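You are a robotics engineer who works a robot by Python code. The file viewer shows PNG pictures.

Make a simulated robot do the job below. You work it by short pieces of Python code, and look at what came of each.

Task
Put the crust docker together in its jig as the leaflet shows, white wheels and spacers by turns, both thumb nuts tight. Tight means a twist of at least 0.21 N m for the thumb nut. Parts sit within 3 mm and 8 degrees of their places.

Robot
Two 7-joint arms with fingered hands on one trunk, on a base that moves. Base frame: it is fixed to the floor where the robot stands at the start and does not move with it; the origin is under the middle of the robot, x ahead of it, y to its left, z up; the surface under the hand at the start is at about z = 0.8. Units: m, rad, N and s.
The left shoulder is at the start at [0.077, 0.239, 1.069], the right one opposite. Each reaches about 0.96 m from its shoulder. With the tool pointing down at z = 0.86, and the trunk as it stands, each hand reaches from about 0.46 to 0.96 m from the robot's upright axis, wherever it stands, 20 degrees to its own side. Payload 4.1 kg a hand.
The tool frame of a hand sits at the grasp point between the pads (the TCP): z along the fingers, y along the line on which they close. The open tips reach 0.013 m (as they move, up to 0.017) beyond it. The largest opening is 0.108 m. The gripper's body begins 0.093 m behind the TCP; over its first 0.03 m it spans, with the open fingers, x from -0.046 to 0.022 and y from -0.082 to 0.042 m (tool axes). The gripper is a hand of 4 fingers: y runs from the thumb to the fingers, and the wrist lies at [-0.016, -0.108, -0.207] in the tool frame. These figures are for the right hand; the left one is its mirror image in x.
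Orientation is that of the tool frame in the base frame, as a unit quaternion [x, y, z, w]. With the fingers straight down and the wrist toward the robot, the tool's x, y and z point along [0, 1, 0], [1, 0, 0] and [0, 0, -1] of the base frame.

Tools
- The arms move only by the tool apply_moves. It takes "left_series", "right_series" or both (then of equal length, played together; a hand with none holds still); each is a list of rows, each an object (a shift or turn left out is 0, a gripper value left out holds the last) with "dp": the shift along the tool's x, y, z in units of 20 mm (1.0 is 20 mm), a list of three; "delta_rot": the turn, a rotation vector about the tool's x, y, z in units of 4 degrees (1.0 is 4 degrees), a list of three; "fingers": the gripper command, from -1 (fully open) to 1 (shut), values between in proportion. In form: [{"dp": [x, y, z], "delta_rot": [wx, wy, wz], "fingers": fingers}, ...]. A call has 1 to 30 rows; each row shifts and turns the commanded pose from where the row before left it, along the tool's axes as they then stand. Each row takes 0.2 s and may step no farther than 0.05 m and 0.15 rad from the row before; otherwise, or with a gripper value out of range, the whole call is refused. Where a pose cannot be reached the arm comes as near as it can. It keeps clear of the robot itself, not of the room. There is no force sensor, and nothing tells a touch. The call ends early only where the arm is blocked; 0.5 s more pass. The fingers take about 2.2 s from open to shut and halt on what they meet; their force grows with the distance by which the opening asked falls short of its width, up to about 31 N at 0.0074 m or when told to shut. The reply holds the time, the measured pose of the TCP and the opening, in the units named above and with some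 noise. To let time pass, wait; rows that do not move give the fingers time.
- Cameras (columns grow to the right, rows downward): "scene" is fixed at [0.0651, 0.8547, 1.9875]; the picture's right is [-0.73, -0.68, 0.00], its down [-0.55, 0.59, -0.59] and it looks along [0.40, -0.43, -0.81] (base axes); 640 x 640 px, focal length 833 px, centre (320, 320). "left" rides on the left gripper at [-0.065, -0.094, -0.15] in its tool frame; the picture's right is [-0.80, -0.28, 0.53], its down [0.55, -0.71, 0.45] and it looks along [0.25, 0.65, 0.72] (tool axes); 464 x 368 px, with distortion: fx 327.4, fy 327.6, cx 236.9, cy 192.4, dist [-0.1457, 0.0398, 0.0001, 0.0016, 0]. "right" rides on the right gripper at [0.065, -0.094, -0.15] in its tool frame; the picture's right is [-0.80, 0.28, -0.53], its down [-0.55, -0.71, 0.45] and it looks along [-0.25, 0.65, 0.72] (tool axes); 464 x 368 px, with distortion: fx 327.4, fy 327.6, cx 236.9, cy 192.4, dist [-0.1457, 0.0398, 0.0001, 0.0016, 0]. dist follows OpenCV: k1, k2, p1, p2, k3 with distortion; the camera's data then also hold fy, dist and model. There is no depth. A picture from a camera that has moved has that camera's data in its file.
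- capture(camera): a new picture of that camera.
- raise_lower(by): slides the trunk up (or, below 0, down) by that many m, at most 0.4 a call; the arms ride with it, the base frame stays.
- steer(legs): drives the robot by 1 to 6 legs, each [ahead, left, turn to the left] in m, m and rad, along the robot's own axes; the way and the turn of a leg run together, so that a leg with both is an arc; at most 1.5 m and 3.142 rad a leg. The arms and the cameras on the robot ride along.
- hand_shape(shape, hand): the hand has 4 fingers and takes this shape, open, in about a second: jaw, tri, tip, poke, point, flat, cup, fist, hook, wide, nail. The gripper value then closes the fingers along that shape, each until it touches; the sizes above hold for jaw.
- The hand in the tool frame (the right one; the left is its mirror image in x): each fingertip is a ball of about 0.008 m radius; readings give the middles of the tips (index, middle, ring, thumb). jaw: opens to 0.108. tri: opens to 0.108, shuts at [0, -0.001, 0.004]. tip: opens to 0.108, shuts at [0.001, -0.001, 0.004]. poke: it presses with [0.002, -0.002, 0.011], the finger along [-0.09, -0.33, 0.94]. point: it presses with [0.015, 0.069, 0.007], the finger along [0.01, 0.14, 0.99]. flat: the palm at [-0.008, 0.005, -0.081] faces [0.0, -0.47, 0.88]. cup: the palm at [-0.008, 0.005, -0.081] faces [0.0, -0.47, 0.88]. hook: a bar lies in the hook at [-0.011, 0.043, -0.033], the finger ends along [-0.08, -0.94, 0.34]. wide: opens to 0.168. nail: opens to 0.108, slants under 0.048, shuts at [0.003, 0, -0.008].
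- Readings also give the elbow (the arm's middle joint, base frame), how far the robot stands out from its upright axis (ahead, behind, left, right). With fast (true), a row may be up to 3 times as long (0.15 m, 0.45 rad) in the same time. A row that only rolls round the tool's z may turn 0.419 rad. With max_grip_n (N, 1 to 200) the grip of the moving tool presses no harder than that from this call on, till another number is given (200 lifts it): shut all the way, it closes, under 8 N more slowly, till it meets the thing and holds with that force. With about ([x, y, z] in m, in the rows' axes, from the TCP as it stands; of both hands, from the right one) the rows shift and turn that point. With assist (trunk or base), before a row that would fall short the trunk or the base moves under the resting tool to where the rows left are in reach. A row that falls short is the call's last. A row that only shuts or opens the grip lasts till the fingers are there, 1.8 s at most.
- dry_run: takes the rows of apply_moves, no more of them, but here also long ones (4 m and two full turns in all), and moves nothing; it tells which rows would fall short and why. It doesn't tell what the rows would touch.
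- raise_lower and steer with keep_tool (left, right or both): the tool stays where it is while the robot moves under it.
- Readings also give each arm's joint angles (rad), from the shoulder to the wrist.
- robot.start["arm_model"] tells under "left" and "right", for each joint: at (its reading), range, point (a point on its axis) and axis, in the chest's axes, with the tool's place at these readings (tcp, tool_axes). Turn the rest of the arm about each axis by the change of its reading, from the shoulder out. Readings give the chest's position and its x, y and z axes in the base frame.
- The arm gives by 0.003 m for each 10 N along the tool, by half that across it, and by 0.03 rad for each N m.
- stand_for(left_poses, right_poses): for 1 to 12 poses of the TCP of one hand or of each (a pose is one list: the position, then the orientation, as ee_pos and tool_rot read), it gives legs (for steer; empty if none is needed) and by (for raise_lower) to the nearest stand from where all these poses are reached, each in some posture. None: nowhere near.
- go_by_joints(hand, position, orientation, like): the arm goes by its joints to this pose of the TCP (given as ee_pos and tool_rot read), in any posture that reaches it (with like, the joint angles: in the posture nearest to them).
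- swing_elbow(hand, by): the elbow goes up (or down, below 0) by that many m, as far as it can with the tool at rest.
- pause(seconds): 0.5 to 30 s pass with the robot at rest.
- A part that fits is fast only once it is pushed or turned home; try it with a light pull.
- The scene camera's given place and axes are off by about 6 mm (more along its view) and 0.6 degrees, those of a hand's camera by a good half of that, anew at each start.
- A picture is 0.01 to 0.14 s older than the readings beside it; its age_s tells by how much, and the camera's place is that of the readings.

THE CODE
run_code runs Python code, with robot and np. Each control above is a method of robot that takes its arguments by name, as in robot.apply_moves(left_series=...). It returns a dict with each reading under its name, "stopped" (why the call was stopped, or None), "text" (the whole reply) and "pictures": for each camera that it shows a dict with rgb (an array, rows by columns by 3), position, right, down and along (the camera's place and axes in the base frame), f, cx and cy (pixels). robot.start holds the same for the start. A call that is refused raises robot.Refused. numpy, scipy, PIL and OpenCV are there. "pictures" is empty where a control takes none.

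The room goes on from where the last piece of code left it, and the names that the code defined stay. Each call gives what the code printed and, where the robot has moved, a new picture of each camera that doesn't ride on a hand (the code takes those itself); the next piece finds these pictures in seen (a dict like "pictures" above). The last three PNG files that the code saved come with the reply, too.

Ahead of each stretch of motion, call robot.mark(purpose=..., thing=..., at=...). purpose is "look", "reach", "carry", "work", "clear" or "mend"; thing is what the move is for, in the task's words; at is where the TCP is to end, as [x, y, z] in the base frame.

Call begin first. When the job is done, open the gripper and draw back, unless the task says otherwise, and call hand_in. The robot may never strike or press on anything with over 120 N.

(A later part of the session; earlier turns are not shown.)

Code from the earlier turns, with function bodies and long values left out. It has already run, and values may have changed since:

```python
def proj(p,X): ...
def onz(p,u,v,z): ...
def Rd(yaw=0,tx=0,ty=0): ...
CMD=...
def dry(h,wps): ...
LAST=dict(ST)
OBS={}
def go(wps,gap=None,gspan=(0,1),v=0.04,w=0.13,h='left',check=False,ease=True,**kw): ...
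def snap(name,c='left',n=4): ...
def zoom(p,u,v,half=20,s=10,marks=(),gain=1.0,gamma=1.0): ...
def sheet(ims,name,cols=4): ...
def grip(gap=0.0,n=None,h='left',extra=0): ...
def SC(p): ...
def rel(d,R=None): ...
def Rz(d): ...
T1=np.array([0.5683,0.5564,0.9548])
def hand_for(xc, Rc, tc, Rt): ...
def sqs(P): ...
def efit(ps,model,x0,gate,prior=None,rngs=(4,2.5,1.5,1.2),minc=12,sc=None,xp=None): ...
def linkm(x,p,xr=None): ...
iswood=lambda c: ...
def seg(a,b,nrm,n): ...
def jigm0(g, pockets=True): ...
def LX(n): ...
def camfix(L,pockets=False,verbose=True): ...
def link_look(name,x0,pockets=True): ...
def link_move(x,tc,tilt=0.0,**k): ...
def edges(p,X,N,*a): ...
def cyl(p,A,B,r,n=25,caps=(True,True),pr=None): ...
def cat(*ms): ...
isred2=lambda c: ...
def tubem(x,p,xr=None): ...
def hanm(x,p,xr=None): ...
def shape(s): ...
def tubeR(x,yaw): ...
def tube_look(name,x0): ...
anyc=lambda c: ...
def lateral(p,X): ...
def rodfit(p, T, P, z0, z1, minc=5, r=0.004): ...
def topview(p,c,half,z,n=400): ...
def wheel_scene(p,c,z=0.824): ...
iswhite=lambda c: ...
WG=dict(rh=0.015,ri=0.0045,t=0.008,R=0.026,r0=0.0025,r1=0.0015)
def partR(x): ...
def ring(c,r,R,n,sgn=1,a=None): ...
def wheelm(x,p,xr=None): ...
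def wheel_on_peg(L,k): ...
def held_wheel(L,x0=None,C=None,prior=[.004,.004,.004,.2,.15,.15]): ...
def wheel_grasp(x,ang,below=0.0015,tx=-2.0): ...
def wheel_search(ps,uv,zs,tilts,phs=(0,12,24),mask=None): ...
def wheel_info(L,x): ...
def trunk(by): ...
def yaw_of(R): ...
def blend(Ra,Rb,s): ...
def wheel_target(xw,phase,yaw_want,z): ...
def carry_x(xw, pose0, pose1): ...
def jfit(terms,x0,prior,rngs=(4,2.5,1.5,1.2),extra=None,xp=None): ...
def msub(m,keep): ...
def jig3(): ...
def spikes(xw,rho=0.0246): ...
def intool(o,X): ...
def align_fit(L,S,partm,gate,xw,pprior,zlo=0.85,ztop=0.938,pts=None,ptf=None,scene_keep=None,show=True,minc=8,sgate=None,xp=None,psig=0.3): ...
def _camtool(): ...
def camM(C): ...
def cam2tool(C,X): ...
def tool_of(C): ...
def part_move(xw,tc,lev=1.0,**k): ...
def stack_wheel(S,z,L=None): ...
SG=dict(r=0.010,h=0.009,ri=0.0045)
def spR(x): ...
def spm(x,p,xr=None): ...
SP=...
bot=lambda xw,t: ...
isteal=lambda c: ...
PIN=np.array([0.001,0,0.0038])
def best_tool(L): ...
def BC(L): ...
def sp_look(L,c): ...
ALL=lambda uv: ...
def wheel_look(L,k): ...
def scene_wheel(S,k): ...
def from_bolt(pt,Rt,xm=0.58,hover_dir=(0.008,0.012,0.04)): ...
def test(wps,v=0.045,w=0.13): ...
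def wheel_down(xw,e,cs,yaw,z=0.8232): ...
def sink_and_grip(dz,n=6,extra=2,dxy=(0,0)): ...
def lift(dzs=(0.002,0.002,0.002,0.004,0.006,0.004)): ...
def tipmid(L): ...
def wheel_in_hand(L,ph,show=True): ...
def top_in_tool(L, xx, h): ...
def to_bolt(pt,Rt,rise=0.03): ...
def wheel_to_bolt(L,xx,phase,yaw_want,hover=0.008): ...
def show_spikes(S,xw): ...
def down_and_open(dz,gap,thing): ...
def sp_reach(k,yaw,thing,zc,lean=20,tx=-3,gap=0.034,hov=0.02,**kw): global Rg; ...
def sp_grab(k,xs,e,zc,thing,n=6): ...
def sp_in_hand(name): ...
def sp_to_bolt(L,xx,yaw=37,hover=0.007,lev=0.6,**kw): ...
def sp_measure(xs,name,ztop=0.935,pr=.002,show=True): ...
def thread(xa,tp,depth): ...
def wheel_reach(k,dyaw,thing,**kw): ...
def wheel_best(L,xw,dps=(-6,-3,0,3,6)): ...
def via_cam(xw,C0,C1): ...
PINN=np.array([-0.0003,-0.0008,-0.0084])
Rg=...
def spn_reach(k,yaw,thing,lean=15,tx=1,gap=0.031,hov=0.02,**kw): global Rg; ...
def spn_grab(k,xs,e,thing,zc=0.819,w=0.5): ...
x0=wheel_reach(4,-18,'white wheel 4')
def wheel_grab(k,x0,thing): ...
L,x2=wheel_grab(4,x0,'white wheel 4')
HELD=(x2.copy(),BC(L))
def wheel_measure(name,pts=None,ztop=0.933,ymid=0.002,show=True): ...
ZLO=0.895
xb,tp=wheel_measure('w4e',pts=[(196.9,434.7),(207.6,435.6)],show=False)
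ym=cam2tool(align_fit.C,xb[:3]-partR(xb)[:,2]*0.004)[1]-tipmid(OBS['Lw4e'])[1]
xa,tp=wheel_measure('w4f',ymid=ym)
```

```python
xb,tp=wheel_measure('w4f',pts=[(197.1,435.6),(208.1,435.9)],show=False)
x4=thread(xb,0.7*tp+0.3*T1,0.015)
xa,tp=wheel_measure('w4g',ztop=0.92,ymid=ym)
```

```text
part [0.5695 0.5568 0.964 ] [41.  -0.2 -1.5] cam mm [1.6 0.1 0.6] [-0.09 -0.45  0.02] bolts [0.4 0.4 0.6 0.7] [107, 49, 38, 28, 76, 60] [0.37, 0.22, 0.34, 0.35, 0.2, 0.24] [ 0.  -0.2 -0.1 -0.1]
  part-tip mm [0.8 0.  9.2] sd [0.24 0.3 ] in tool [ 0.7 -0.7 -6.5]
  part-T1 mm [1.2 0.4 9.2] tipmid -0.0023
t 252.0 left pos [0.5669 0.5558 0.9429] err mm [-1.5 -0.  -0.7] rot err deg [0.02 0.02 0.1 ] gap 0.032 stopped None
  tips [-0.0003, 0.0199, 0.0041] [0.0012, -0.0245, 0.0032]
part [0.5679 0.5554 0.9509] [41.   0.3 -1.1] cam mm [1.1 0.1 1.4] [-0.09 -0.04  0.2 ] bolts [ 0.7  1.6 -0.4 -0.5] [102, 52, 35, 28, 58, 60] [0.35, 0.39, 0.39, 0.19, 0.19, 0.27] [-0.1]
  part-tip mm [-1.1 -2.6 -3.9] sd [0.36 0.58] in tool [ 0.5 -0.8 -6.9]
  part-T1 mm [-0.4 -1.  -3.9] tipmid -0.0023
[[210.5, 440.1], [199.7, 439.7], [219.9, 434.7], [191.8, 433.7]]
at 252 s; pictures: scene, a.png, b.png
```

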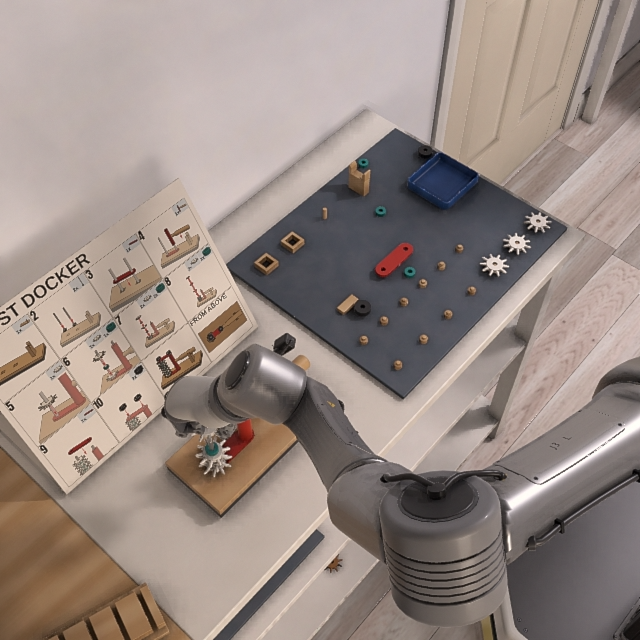

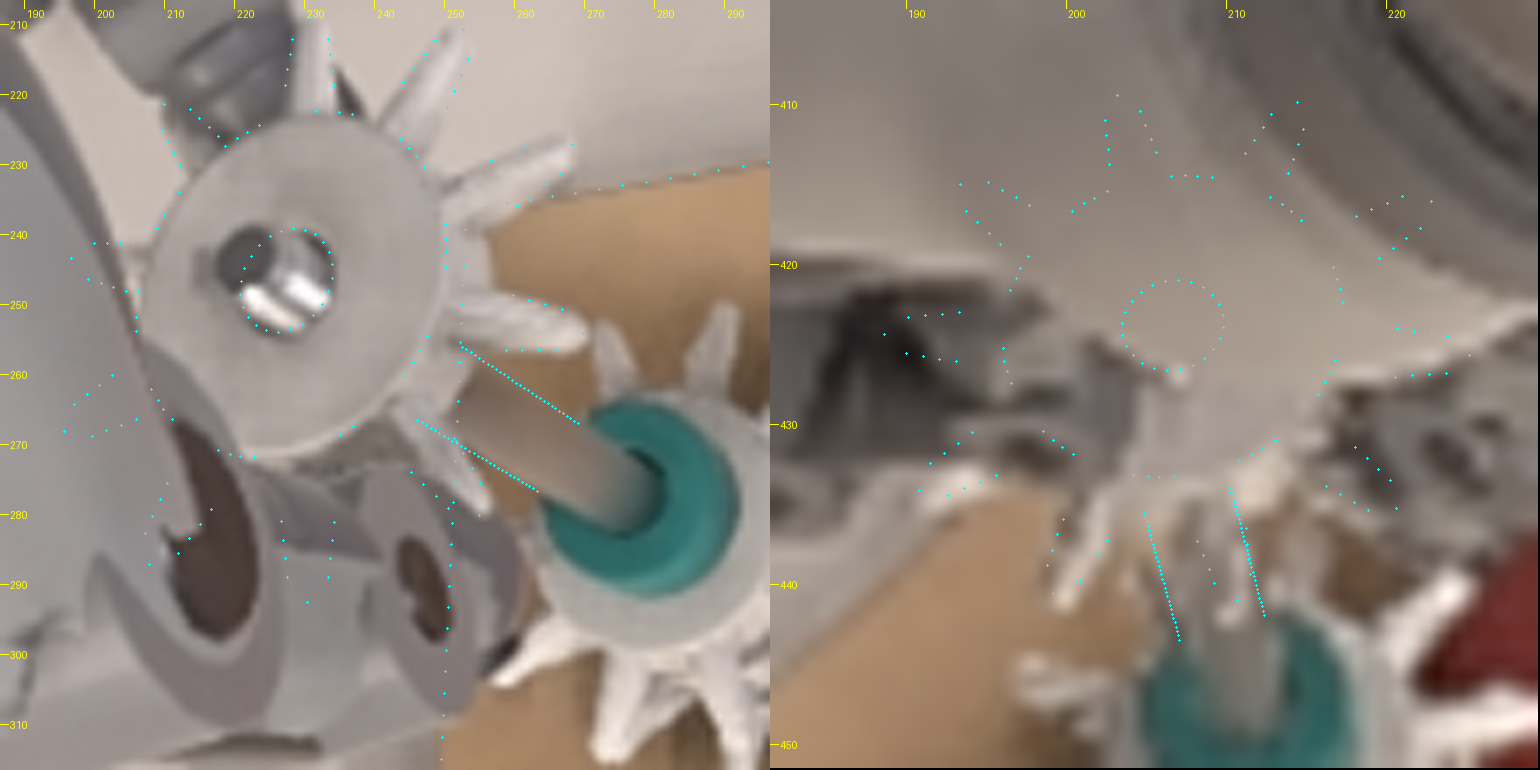

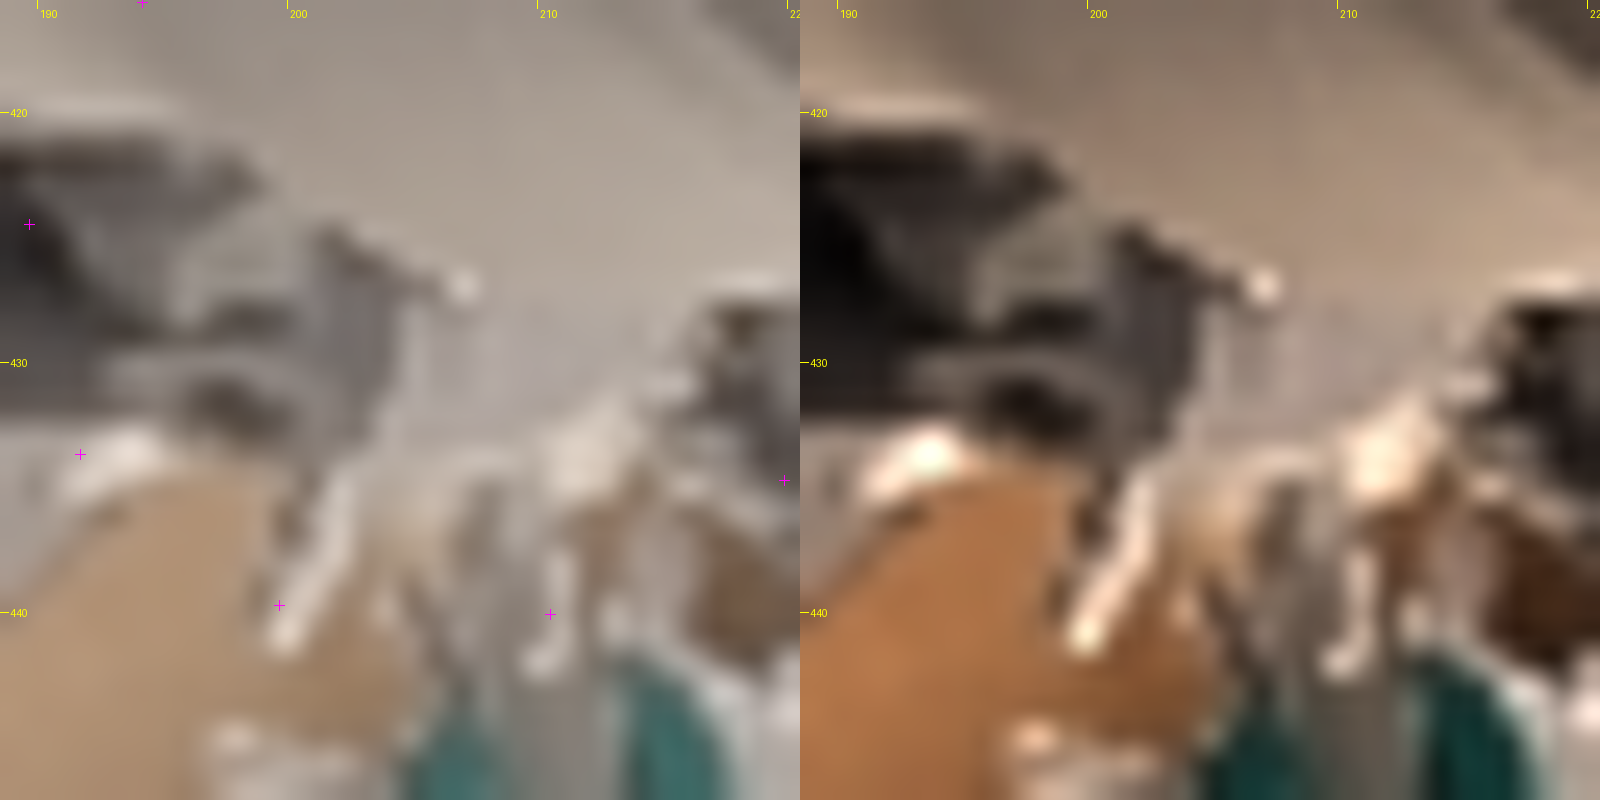

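```python
go([rel([0,0,-0.007])],v=0.008)
robot.mark(purpose='clear',thing='white wheel 4',at=list(CMD['left'][0]+[0,0,0.05]))
shape('nail')
S=snap('Sw4i','scene'); L=snap('Lw4i'); xx=stack_wheel(S,0.8865)
sheet([zoom(S,212,445,40,10,gamma=.8),zoom(L,270,260,70,6,gamma=.8)],'b.png')
assert abs(xx[2]-0.8865)<0.003
xs,e=spn_reach(2,15,'spacer 4',tx=-2.5,xm=0.59)
```

```text
t 252.7 left pos [0.5678 0.5554 0.9366] err mm [-0.6 -0.4 -0. ] rot err deg [0.02 0.02 0.1 ] gap 0.032 stopped None
t 253.6 left pos [0.5676 0.5555 0.9367] err mm [-0.8 -0.3  0.1] rot err deg [0.02 0.02 0.1 ] gap 0.104 stopped None
stack wheel [0.5674 0.5562 0.8864] 32.7 (0.19, [125])
t 258.2 left pos [ 0.7343 -0.0214  0.8313] err mm [ 3.3 -0.1 -0.5] rot err deg [ 0.06  0.2  -0.05] gap 0.0312 stopped None
spacer [ 0.7286 -0.0259  0.821 ] 0.43 [62] cmd-best [-2.2 -0.3  0.3]
[1.559, 0.237, -1.881, 1.293, 1.011, -1.318, 1.787] [[-0.0012, 0.0232, -0.0071], [0.0084, -0.0043, -0.0509], [0.0269, -0.0078, -0.06], [-0.0001, -0.0233, -0.009]]
at 258 s; pictures: scene, b.png, a.png
```

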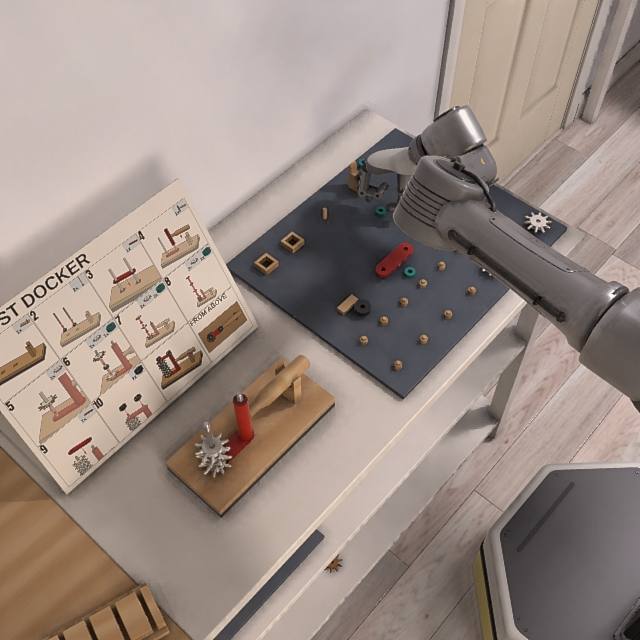

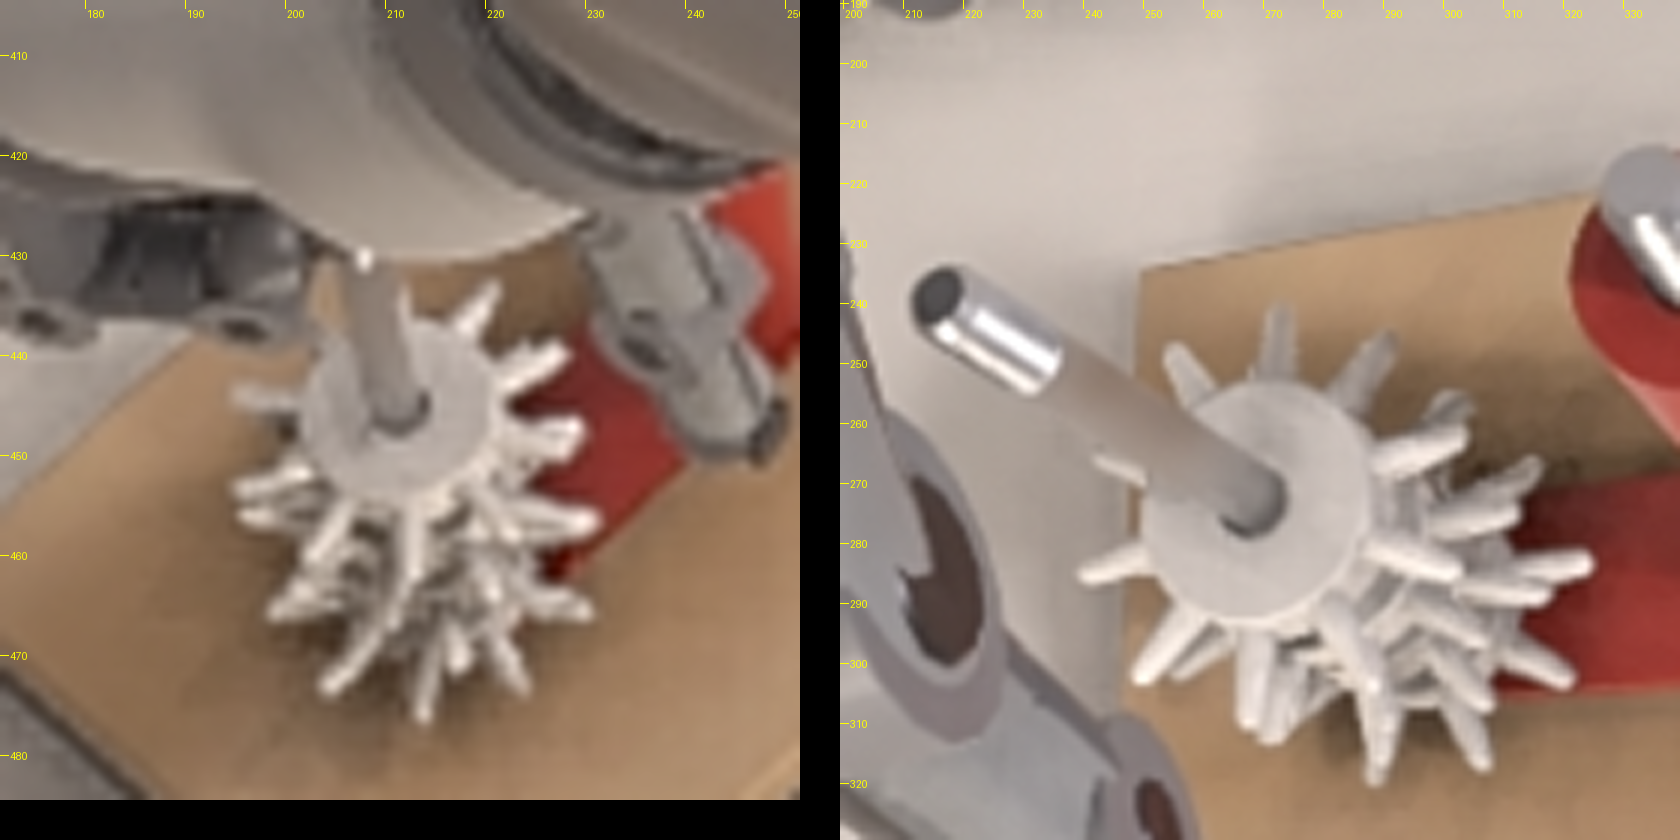

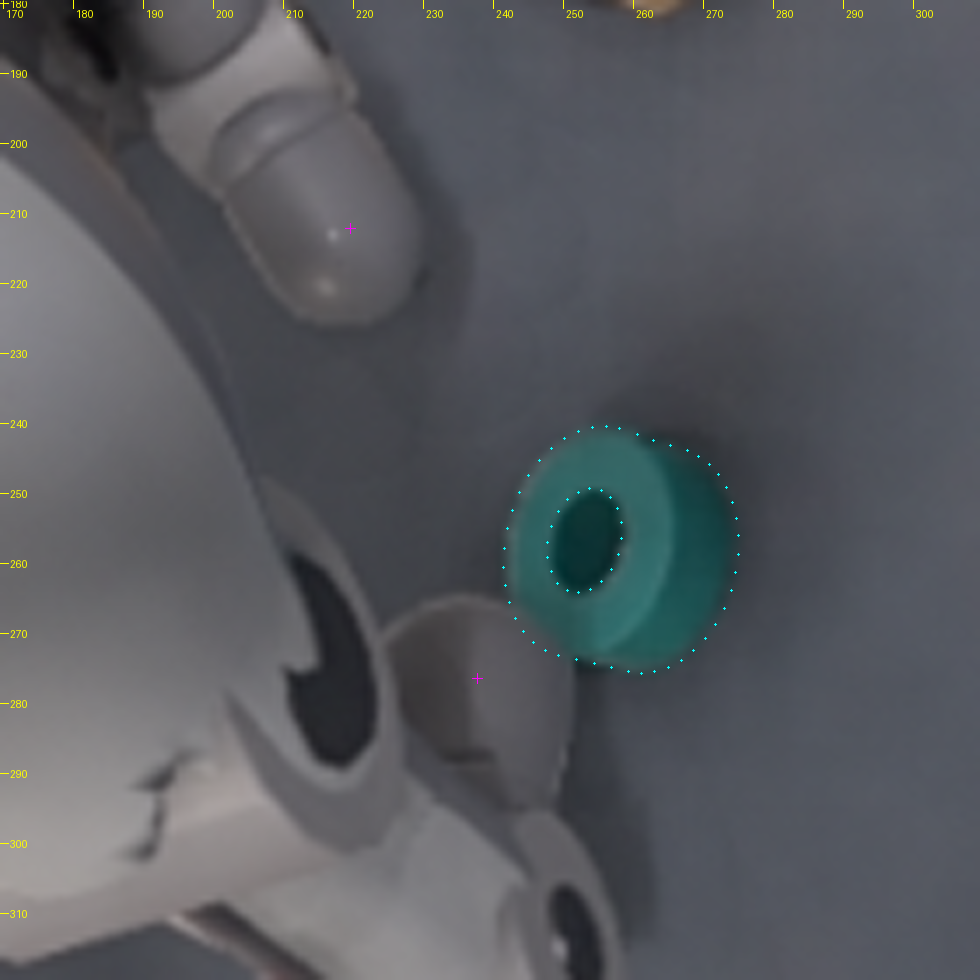

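```python
def spn_grab(k,xs,e,thing,zc=0.819,w=0.5):
    c=w*xs[:2]+(1-w)*SP[k][:2]; assert np.linalg.norm(xs[:2]-SP[k][:2])<0.005 and efit.n[0]>40
    pg=np.r_[c,zc]-Rg@PINN+np.r_[e[:2],0]
    go([(pg+[0,0,0.009],Rg),(pg,Rg)],v=0.008); print(LAST['left_fingertips'])
    L0=snap('Lsp%dg'%k)
    grip(0.0,n=5,extra=1)
    robot.mark(purpose='carry',thing=thing,at=[0.568,0.556,0.95])
    lift((0.004,0.008,0.006))
    L,xs=sp_in_hand('Lsp%db'%k)
    S=snap('Ssp%db'%k,'scene',n=6); D=SC(S); C=BC(L); x0=xs.copy(); x0[:3]=best_tool(L)[0]+best_tool(L)[1]@top_in_tool(L,xs,SG['h'])
    xj=efit([C,D],spm,x0,isteal,prior=[.003,.003,.003,.2,.2],rngs=(3,2,1.2),minc=6); print('joint',xj[:3],np.degrees(xj[3:]),efit.rms,efit.n,cam2tool(C,xj[:3]))
    sheet([zoom(L0,230,245,40,10,gamma=.8),zoom(S,*proj(D,xj[:3]),20,20,gamma=.7,marks=[proj(D,spm(xj,D)[0])])],'a.png')
    return L,xs,xj
L,xs,xj=spn_grab(2,xs,e,'spacer 4')
```

```text
t 259.4 left pos [ 0.7301 -0.0209  0.8123] err mm [2.3 1.6 1.3] rot err deg [ 0.01 -0.07  0.08] gap 0.0316 stopped None
[[-0.0012, 0.0232, -0.0071], [0.0084, -0.0043, -0.0509], [0.0269, -0.0078, -0.06], [-0.0001, -0.0233, -0.009]]
t 260.3 left pos [ 0.7312 -0.0212  0.8116] err mm [3.4 1.3 0.6] rot err deg [-0.11  0.17  0.02] gap 0.0152 stopped None
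  tips [[-0.0025, 0.0155, -0.0072], [0.0084, -0.0043, -0.0509], [0.0269, -0.0078, -0.06], [-0.0005, -0.0173, -0.0091]]
t 261.3 left pos [ 0.7293 -0.0216  0.829 ] err mm [ 1.5  0.9 -0. ] rot err deg [-0.04  0.28 -0.13] gap 0.0148 stopped None
  tips [-0.002, 0.0144, -0.0069] [-0.0005, -0.0173, -0.0091]
held [ 0.7288 -0.0227  0.8345] [-3.2  4.4] 0.23 [41] top in tool [ 0.7 -0.4 -5.3] by tips [ 0.4 -0.9 -6. ] tipmid [-1.2 -1.4 -8. ]
joint [ 0.7289 -0.0233  0.8351] [-2.6072  6.8645] 0.23 [40, 60] [ 0.0003 -0.0005 -0.006 ]
at 261 s; pictures: scene, b.png, a.png
```

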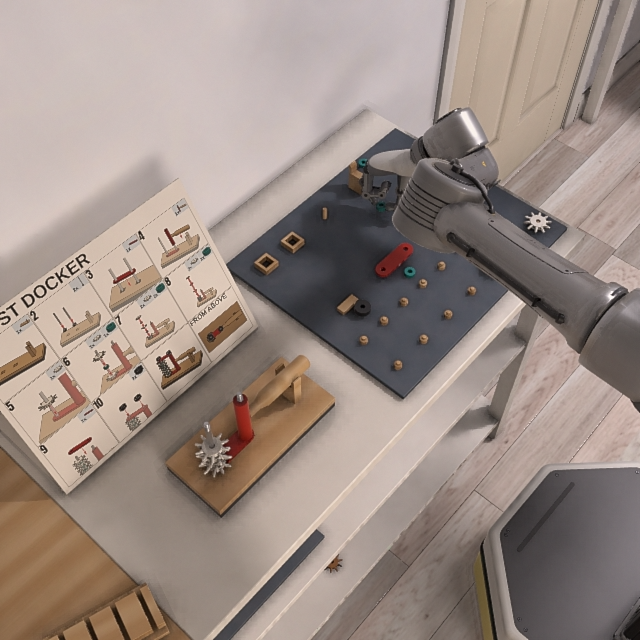

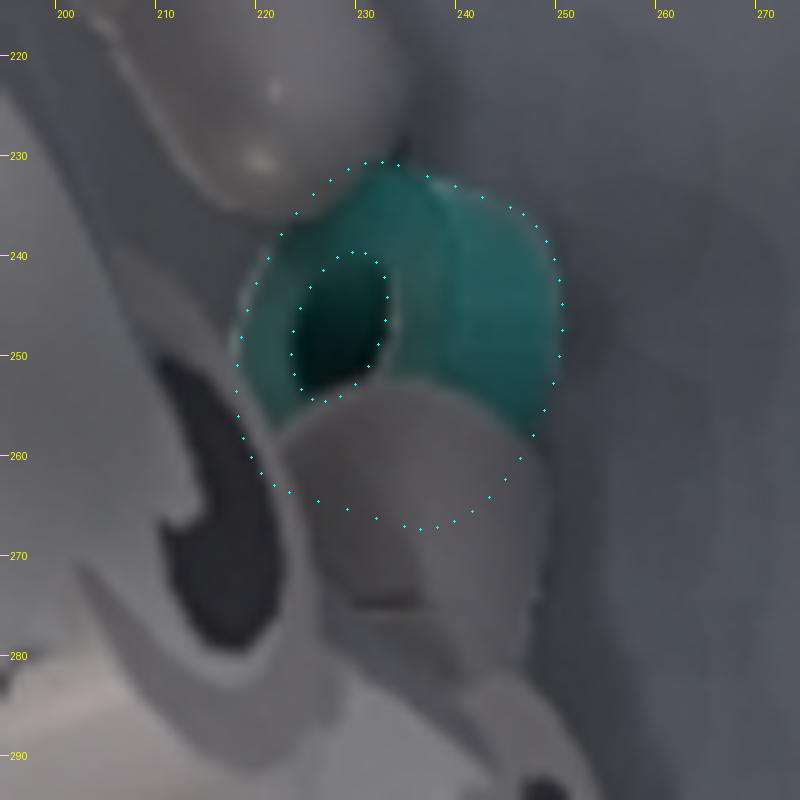

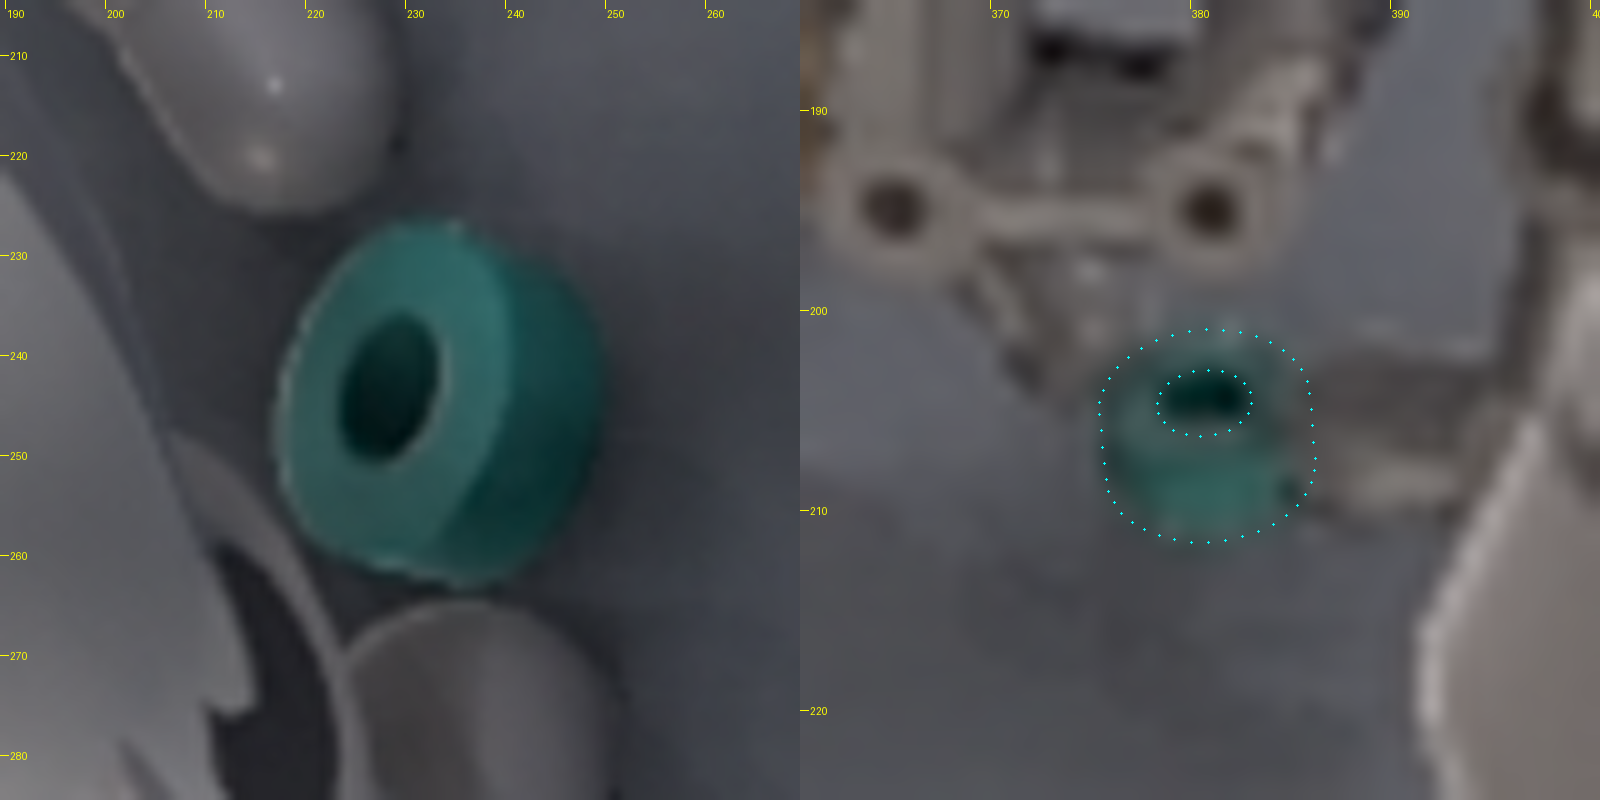

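```python
def sp_meas(name,xs,ztop=0.935,pr=.002,show=True):
    L=snap('L'+name); S=snap('S'+name,'scene')
    xa,tp=align_fit(L,S,spm,isteal,xs,[pr,pr,pr,.04,.04],zlo=ZLO,ztop=ztop,scene_keep=ALL,show=show)
    print('  part-T1 mm',((xa[:3]-T1)*1e3).round(1)); return xa,tp
ET1=np.array([0.0005,-0.0007,0.0])
xs=sp_to_bolt(L,xs,lev=0.9,hover=0.007)
ZLO=0.90
xa,tp=sp_meas('sp2c',xs,pr=.003,show=False)
assert np.linalg.norm((xa[:3]-tp)[:2])<0.004
xs=part_move(xa,0.6*tp+0.4*T1+[0,0,SG['h']+0.0018],lev=0.0,v=0.005)
xa,tp=sp_meas('sp2d',xs)
```

```text
t 266.1 left pos [0.5695 0.5585 0.9638] err mm [ 0.2  0.8 -0.9] rot err deg [-0.16 -0.05  0.08] gap 0.0 stopped None
part [0.5683 0.5564 0.9704] [0. 0.] cam mm [ 0.6 -1.2  1.6] [-0.07 -0.21 -0.02] bolts [ 0.7 -0.2  0.4  0.1] [0, 60, 39, 27, 56, 59, 0] [None, 0.3, 0.43, 0.42, 0.21, 0.2, None] 
  part-tip mm [-0.7  0.2 15.6] sd [3.03 3.02] in tool [ 2.  -1.5 -4.9]
  part-T1 mm [ 0.   0.  15.6]
t 267.0 left pos [0.5683 0.5571 0.9588] err mm [-1.4 -0.5 -0.7] rot err deg [-0.16  0.21  0.12] gap 0.0 stopped None
part [0.5687 0.5563 0.9652] [0. 0.] cam mm [ 1.  -2.1  0.8] [-0.27 -0.13 -0.03] bolts [ 0.5 -0.2  0.3 -0.3] [0, 60, 28, 31, 55, 59, 0] [None, 0.23, 0.62, 0.29, 0.23, 0.18, None] 
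  part-tip mm [-0.1  0.  10.4] sd [2.04 2.02] in tool [ 2.  -0.8 -4.1]
  part-T1 mm [ 0.4 -0.1 10.4]
at 267 s; pictures: scene, a.png
```

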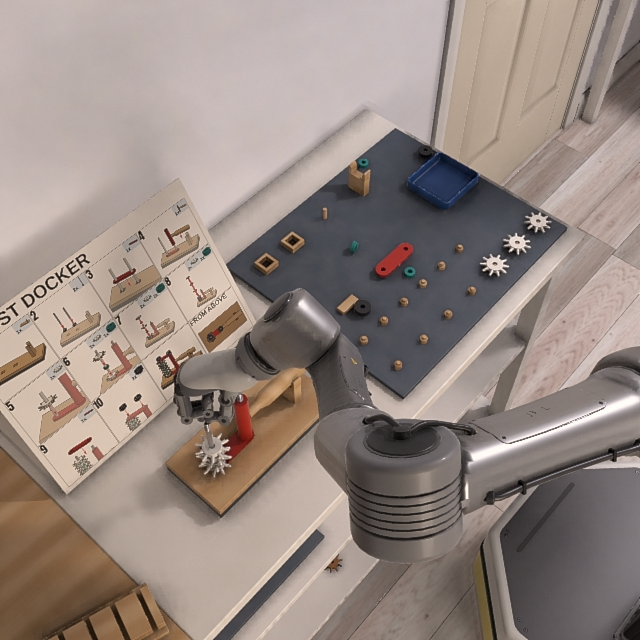

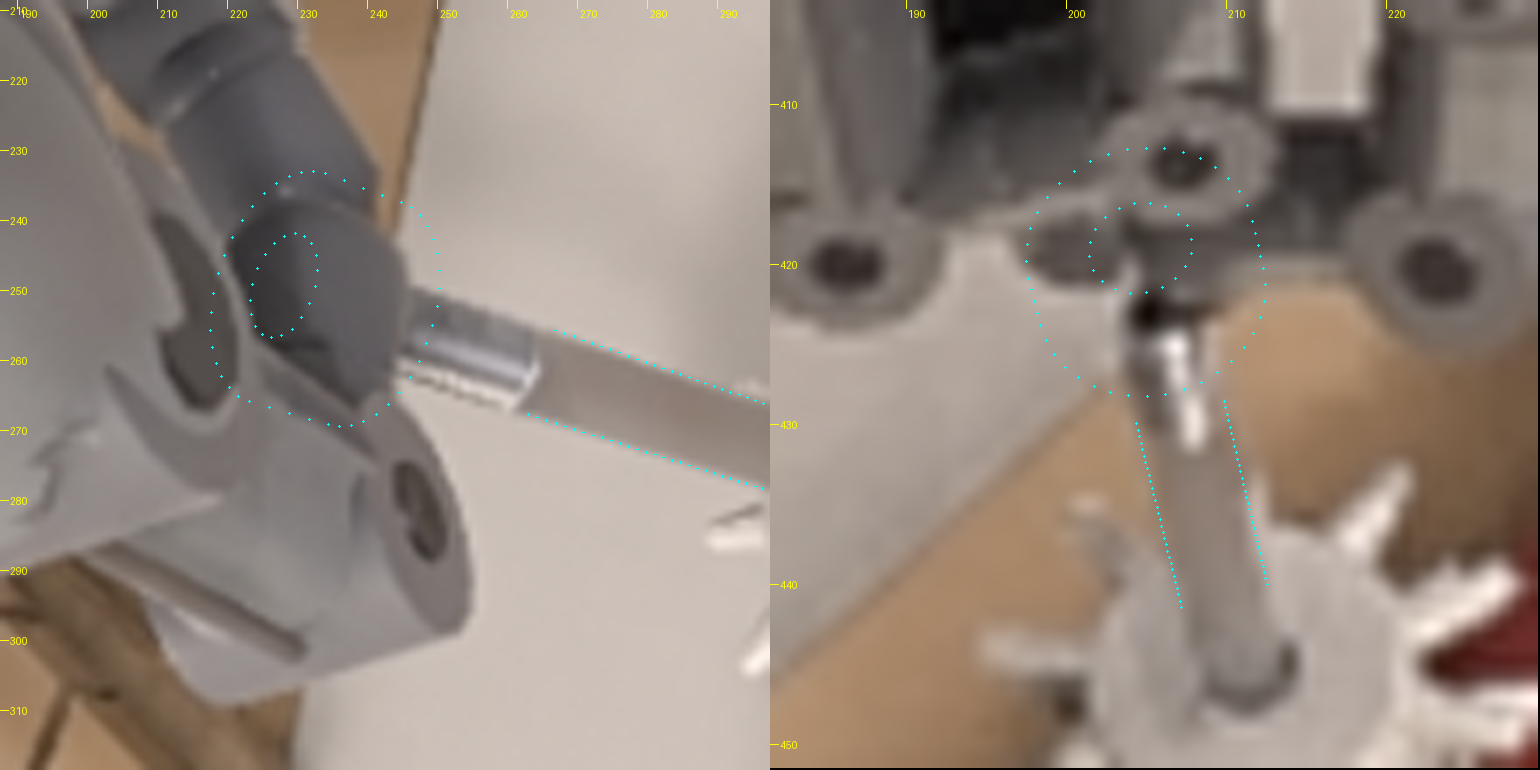

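```python
S=snap('Sdrop','scene',n=10); D=SC(S)
print(onz(D,354,246.5,0.822))
sheet([zoom(S,354,247,14,28,gamma=.7),zoom(S,380,250,60,7,gamma=.8)],'a.png')
```

```text
[0.7042 0.0808 0.822 ]
at 267 s; pictures: a.png
```

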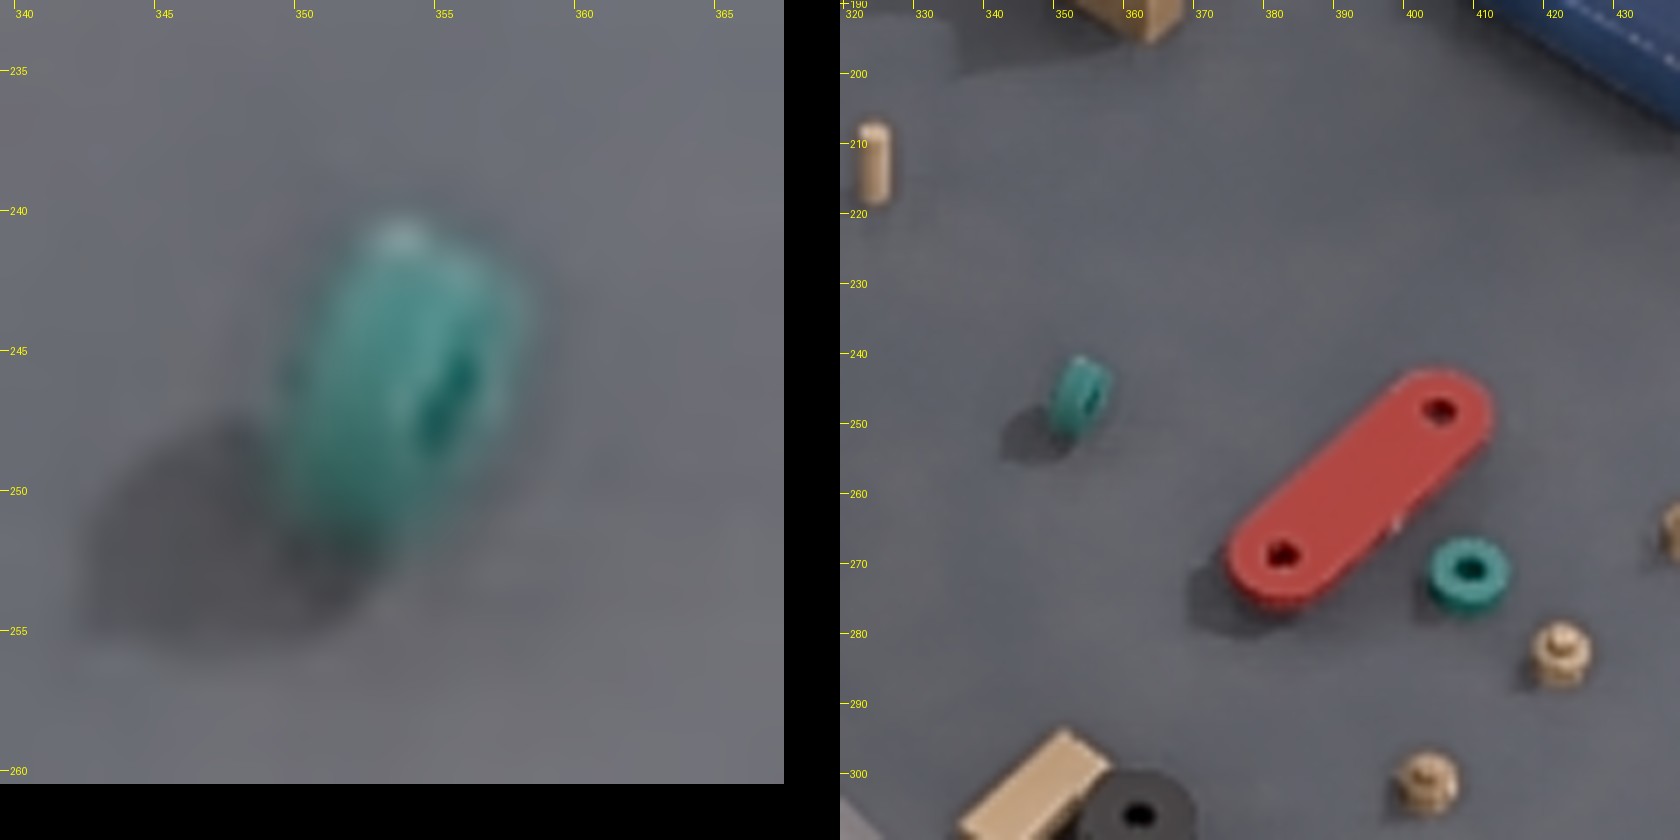

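```python
def rimm(x,p,xr=None):
    c=np.array([x[0],x[1],x[3]]); a=np.array([np.cos(x[2]),np.sin(x[2]),0]); 
    if (p['position']-c)@a<0: a=-a
    R=np.stack([np.cross([0,0,1.],a),[0,0,1.],a],1)
    return cat(cyl(p,c-a*SG['h']/2,c+a*SG['h']/2,SG['r'],n=5),ring(c+a*SG['h']/2,SG['ri'],R,20,-1))
edges.inner=True; out=[]
for az in(180,195,210,225):
    xr=efit([D],rimm,[0.7042,0.0808,np.radians(az),0.822],isteal,prior=[.003,.003,.3,1e-5],rngs=(2.5,1.5,1.2),minc=5); print(xr[:2],np.degrees(xr[2]),efit.rms,efit.n); out.append((sum(efit.n)/(efit.rms+.1),xr))
xr=max(out,key=lambda a:a[0])[1]
sheet([zoom(S,354,247,12,30,gamma=.7,marks=[proj(D,rimm(xr,D)[0])])],'a.png')
az=np.degrees(xr[2]); cR=np.r_[xr[:2],0.822]
for yaw in((az+90+180)%360-180,(az-90+180)%360-180):
  for l0,l1 in((-45,45),(-55,35),(-35,55),(45,-45),(55,-35)):
    Rg=Rd(yaw,-2,l0); pg=cR-Rg@PIN
    print(round(yaw),l0,test(from_bolt(pg+[0,0,0.025],Rg,xm=0.6)+[(pg,Rg)],w=0.14))
```

```text
[0.7055 0.0814] 206.62660999808185 0.29 [69]
[0.7053 0.0811] 201.525745257636 0.32 [70]
[0.7055 0.0814] 207.52901427099576 0.32 [67]
[0.7052 0.0811] 219.86695144065482 0.51 [59]
-63 -45 (20, 'left hand would fall short: row 19, 20 (row 19: the arm is stretched; short by 0.032 m and 0.017 rad; the last pose is in reach with the trunk moved by -0.1 m; with assis')
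-63 -55 (20, 'left hand would fall short: row 17, 18, 19, 20 (row 17: the arm is stretched; short by 0.004 m and 0.017 rad; the last pose is in reach with the trunk moved by -0.2 m; wi')
-63 -35 (19, 'every row is in reach')
-63 45 (18, 'every row is in reach')
-63 55 (19, 'every row is in reach')
117 -45 (17, 'every row is in reach')
117 -55 (18, "left hand would fall short: row 18 (row 18: the arm would meet the robot's body; short by 0.005 m and 0.0 rad; another posture of the arm reaches the last pose; with assi")
117 -35 (17, 'left hand would fall short: row 10, 11, 12, 13, 14, 15, 16 (row 10: joint 6, 7 at its end (1 is at the shoulder); short by 0.038 m and 0.122 rad; the last pose is in reac')
117 45 (17, 'left hand would fall short: row 12, 13, 14, 15, 16, 17 (row 12: joint 3, 6 at its end (1 is at the shoulder); short by 0.047 m and 0.07 rad; no clear posture reaches the ')
117 55 (17, 'left hand would fall short: row 11, 12, 13, 14, 15, 16, 17 (row 11: joint 3, 6 at its end (1 is at the shoulder); short by 0.032 m and 0.052 rad; no clear posture reaches')
at 267 s; pictures: scene, a.png
```

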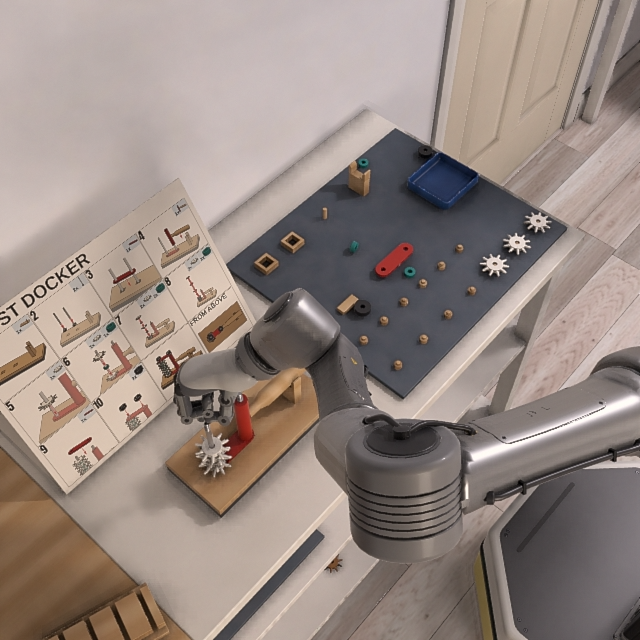

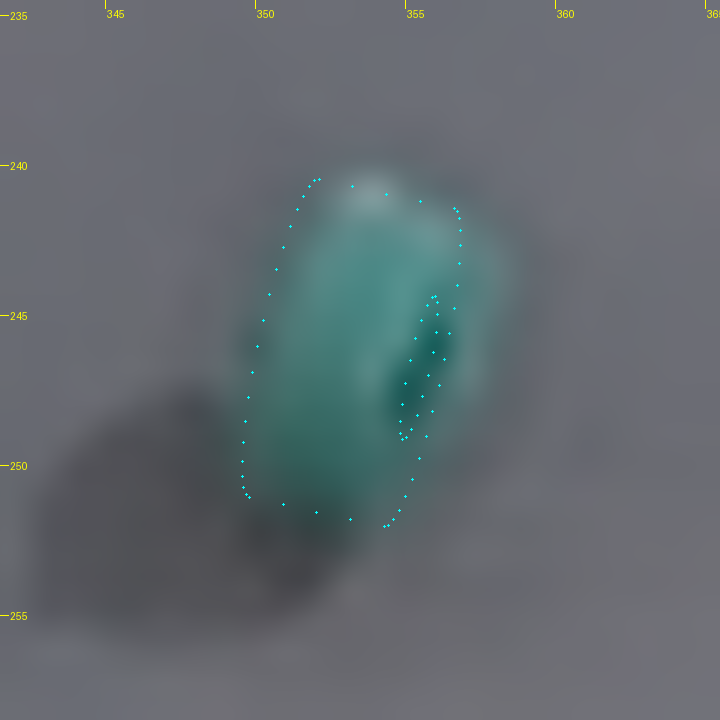

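```python
def chain(wps,dz=0.0,v=0.05,w=0.14):
    # long rows: quick reach test along a chain, trunk lowered by dz emulated by raising the targets
    return dry('left',[(np.array(p)+[0,0,dz],R) for p,R in wps])['text'].split('\n')[0][:140]
for dz in(0,0.06):
  for l0 in(-35,-40,-45):
    Rg=Rd(-75,-2,l0); pg=cR-Rg@PIN
    for yp in(0,-25):
        Rt=Rd(yp,-2,l0+90); pt=T1+[0,0,0.012]
        w=from_bolt(pg+[0,0,0.025],Rg,xm=0.6)+[(pg,Rg),(pg+[0,0,0.04],Rg),(np.array([0.62,0.31,0.96]),blend(Rg,Rt,0.5)),(pt+[0,-0.03,0.03],Rt),(pt-[0,0,0.02],Rt)]
        print(dz,l0,yp,chain(w,dz))
for l0 in(45,55):
    Rg=Rd(-75,-2,l0); pg=cR-Rg@PIN
    for yp in(90,60,30,0,-30):
        Rt=Rd(yp,-2,l0-90); pt=T1+[0,0,0.012]
        w=from_bolt(pg+[0,0,0.025],Rg,xm=0.6)+[(pg,Rg),(pg+[0,0,0.04],Rg),(np.array([0.62,0.31,0.96]),blend(Rg,Rt,0.5)),(pt+[0,-0.03,0.03],Rt),(pt-[0,0,0.02],Rt)]
        print(0,l0,yp,chain(w,0))
```

```text
0 -35 0 left hand would fall short: row 5, 6, 7 (row 5: the arm is stretched; short by 0.031 m and 0.035 rad; another posture of the arm reaches the
0 -35 -25 left hand would fall short: row 5, 6, 7 (row 5: the arm is stretched; short by 0.031 m and 0.035 rad; another posture of the arm reaches the
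0 -40 0 left hand would fall short: row 4, 5, 6, 7 (row 4: the arm is stretched; short by 0.02 m and 0.052 rad; another posture of the arm reaches t
0 -40 -25 left hand would fall short: row 4, 5, 6, 7 (row 4: the arm is stretched; short by 0.02 m and 0.052 rad; another posture of the arm reaches t
0 -45 0 left hand would fall short: row 4, 5, 6, 7 (row 4: the arm is stretched; short by 0.035 m and 0.087 rad; another posture of the arm reaches 
0 -45 -25 left hand would fall short: row 4, 5, 6, 7 (row 4: the arm is stretched; short by 0.035 m and 0.087 rad; another posture of the arm reaches 
0.06 -35 0 every row is in reach
0.06 -35 -25 every row is in reach
0.06 -40 0 left hand would fall short: row 4, 5, 6, 7 (row 4: the arm is stretched; short by 0.006 m and 0.017 rad; another posture of the arm reaches 
0.06 -40 -25 left hand would fall short: row 4, 5, 6, 7 (row 4: the arm is stretched; short by 0.006 m and 0.017 rad; another posture of the arm reaches 
0.06 -45 0 left hand would fall short: row 4, 5, 6, 7 (row 4: the arm is stretched; short by 0.024 m and 0.052 rad; another posture of the arm reaches 
0.06 -45 -25 left hand would fall short: row 4, 5, 6, 7 (row 4: the arm is stretched; short by 0.024 m and 0.052 rad; another posture of the arm reaches 
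0 45 90 every row is in reach
0 45 60 every row is in reach
0 45 30 every row is in reach
0 45 0 every row is in reach
0 45 -30 every row is in reach
0 55 90 every row is in reach
0 55 60 every row is in reach
0 55 30 every row is in reach
0 55 0 every row is in reach
0 55 -30 every row is in reach
at 267 s; pictures: scene
```

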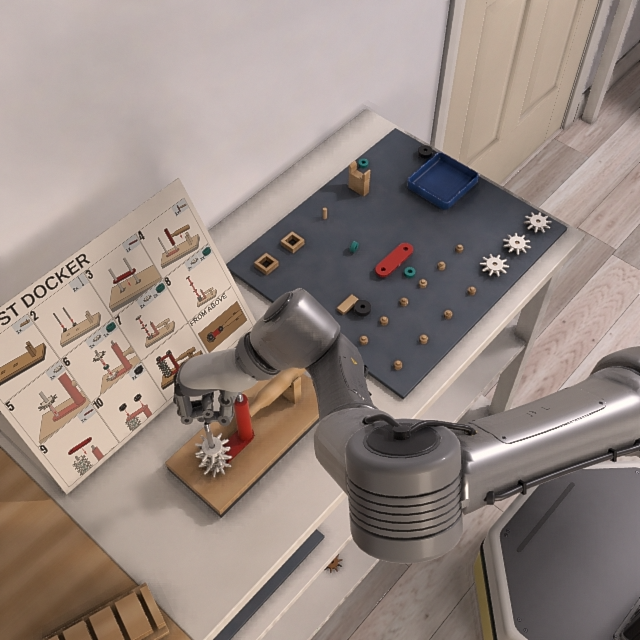

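```python
l0=50
Rg=Rd(-76,-2,l0); pg=cR-Rg@PIN
for yp in(-45,-60,-75,130):
    Rt=Rd(yp,-2,l0-90); pt=T1+[0,0,0.012]
    w=from_bolt(pg+[0,0,0.025],Rg,xm=0.6)+[(pg,Rg),(pg+[0,0,0.04],Rg),(np.array([0.62,0.31,0.96]),blend(Rg,Rt,0.5)),(pt+[0,-0.03,0.03],Rt),(pt-[0,0,0.02],Rt)]
    print(yp,chain(w,0), 'wrist',(pt+Rt@[0.016,-0.108,-0.207]).round(3))
print(test(from_bolt(pg+[0,0,0.025],Rg,xm=0.6)))
print(LAST['left_joint angles'])
```

```text
-45 every row is in reach wrist [0.588 0.739 1.112]
-60 left hand would fall short: row 10 (row 10: joint 3, 6 at its end (1 is at the shoulder); short by 0.04 m and 0.0 rad; no clear posture reac wrist [0.634 0.728 1.112]
-75 left hand would fall short: row 9, 10 (row 9: joint 3, 6 at its end (1 is at the shoulder); short by 0.018 m and 0.07 rad; no clear posture  wrist [0.676 0.705 1.112]
130 every row is in reach wrist [0.533 0.376 1.112]
(20, 'every row is in reach')
[1.59, 1.609, -2.079, 2.101, 0.684, -1.225, 1.724]
at 267 s; pictures: scene
```

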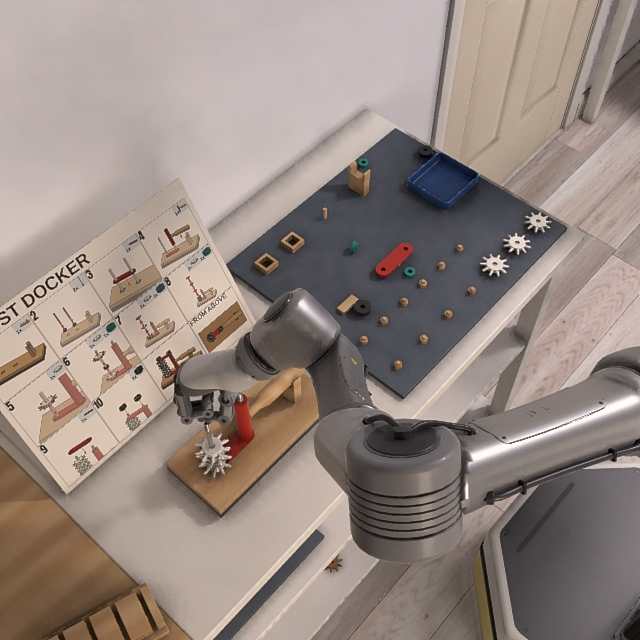

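```python
for y0 in(98,104,112):
  for l0 in(-40,-45):
    Rg=Rd(y0,-2,l0); pg=cR-Rg@PIN
    print(y0,l0,test(from_bolt(pg+[0,0,0.025],Rg,xm=0.62)+[(pg,Rg)]))
    for yp in(10,-10):
        Rt=Rd(yp,-2,l0+90); pt=T1+[0,0,0.012]
        w=from_bolt(pg+[0,0,0.025],Rg,xm=0.62)+[(pg,Rg),(pg+[0,0,0.04],Rg),(np.array([0.62,0.31,0.96]),blend(Rg,Rt,0.5)),(pt+[0,-0.03,0.03],Rt),(pt-[0,0,0.02],Rt)]
        print('   ',yp,chain(w,0))
```

```text
98 -40 (16, 'every row is in reach')
    10 every row is in reach
    -10 every row is in reach
98 -45 (17, 'every row is in reach')
    10 every row is in reach
    -10 every row is in reach
104 -40 (17, 'every row is in reach')
    10 every row is in reach
    -10 every row is in reach
104 -45 (17, 'every row is in reach')
    10 every row is in reach
    -10 every row is in reach
112 -40 (18, 'every row is in reach')
    10 every row is in reach
    -10 every row is in reach
112 -45 (18, 'every row is in reach')
    10 every row is in reach
    -10 every row is in reach
at 267 s; pictures: scene
```

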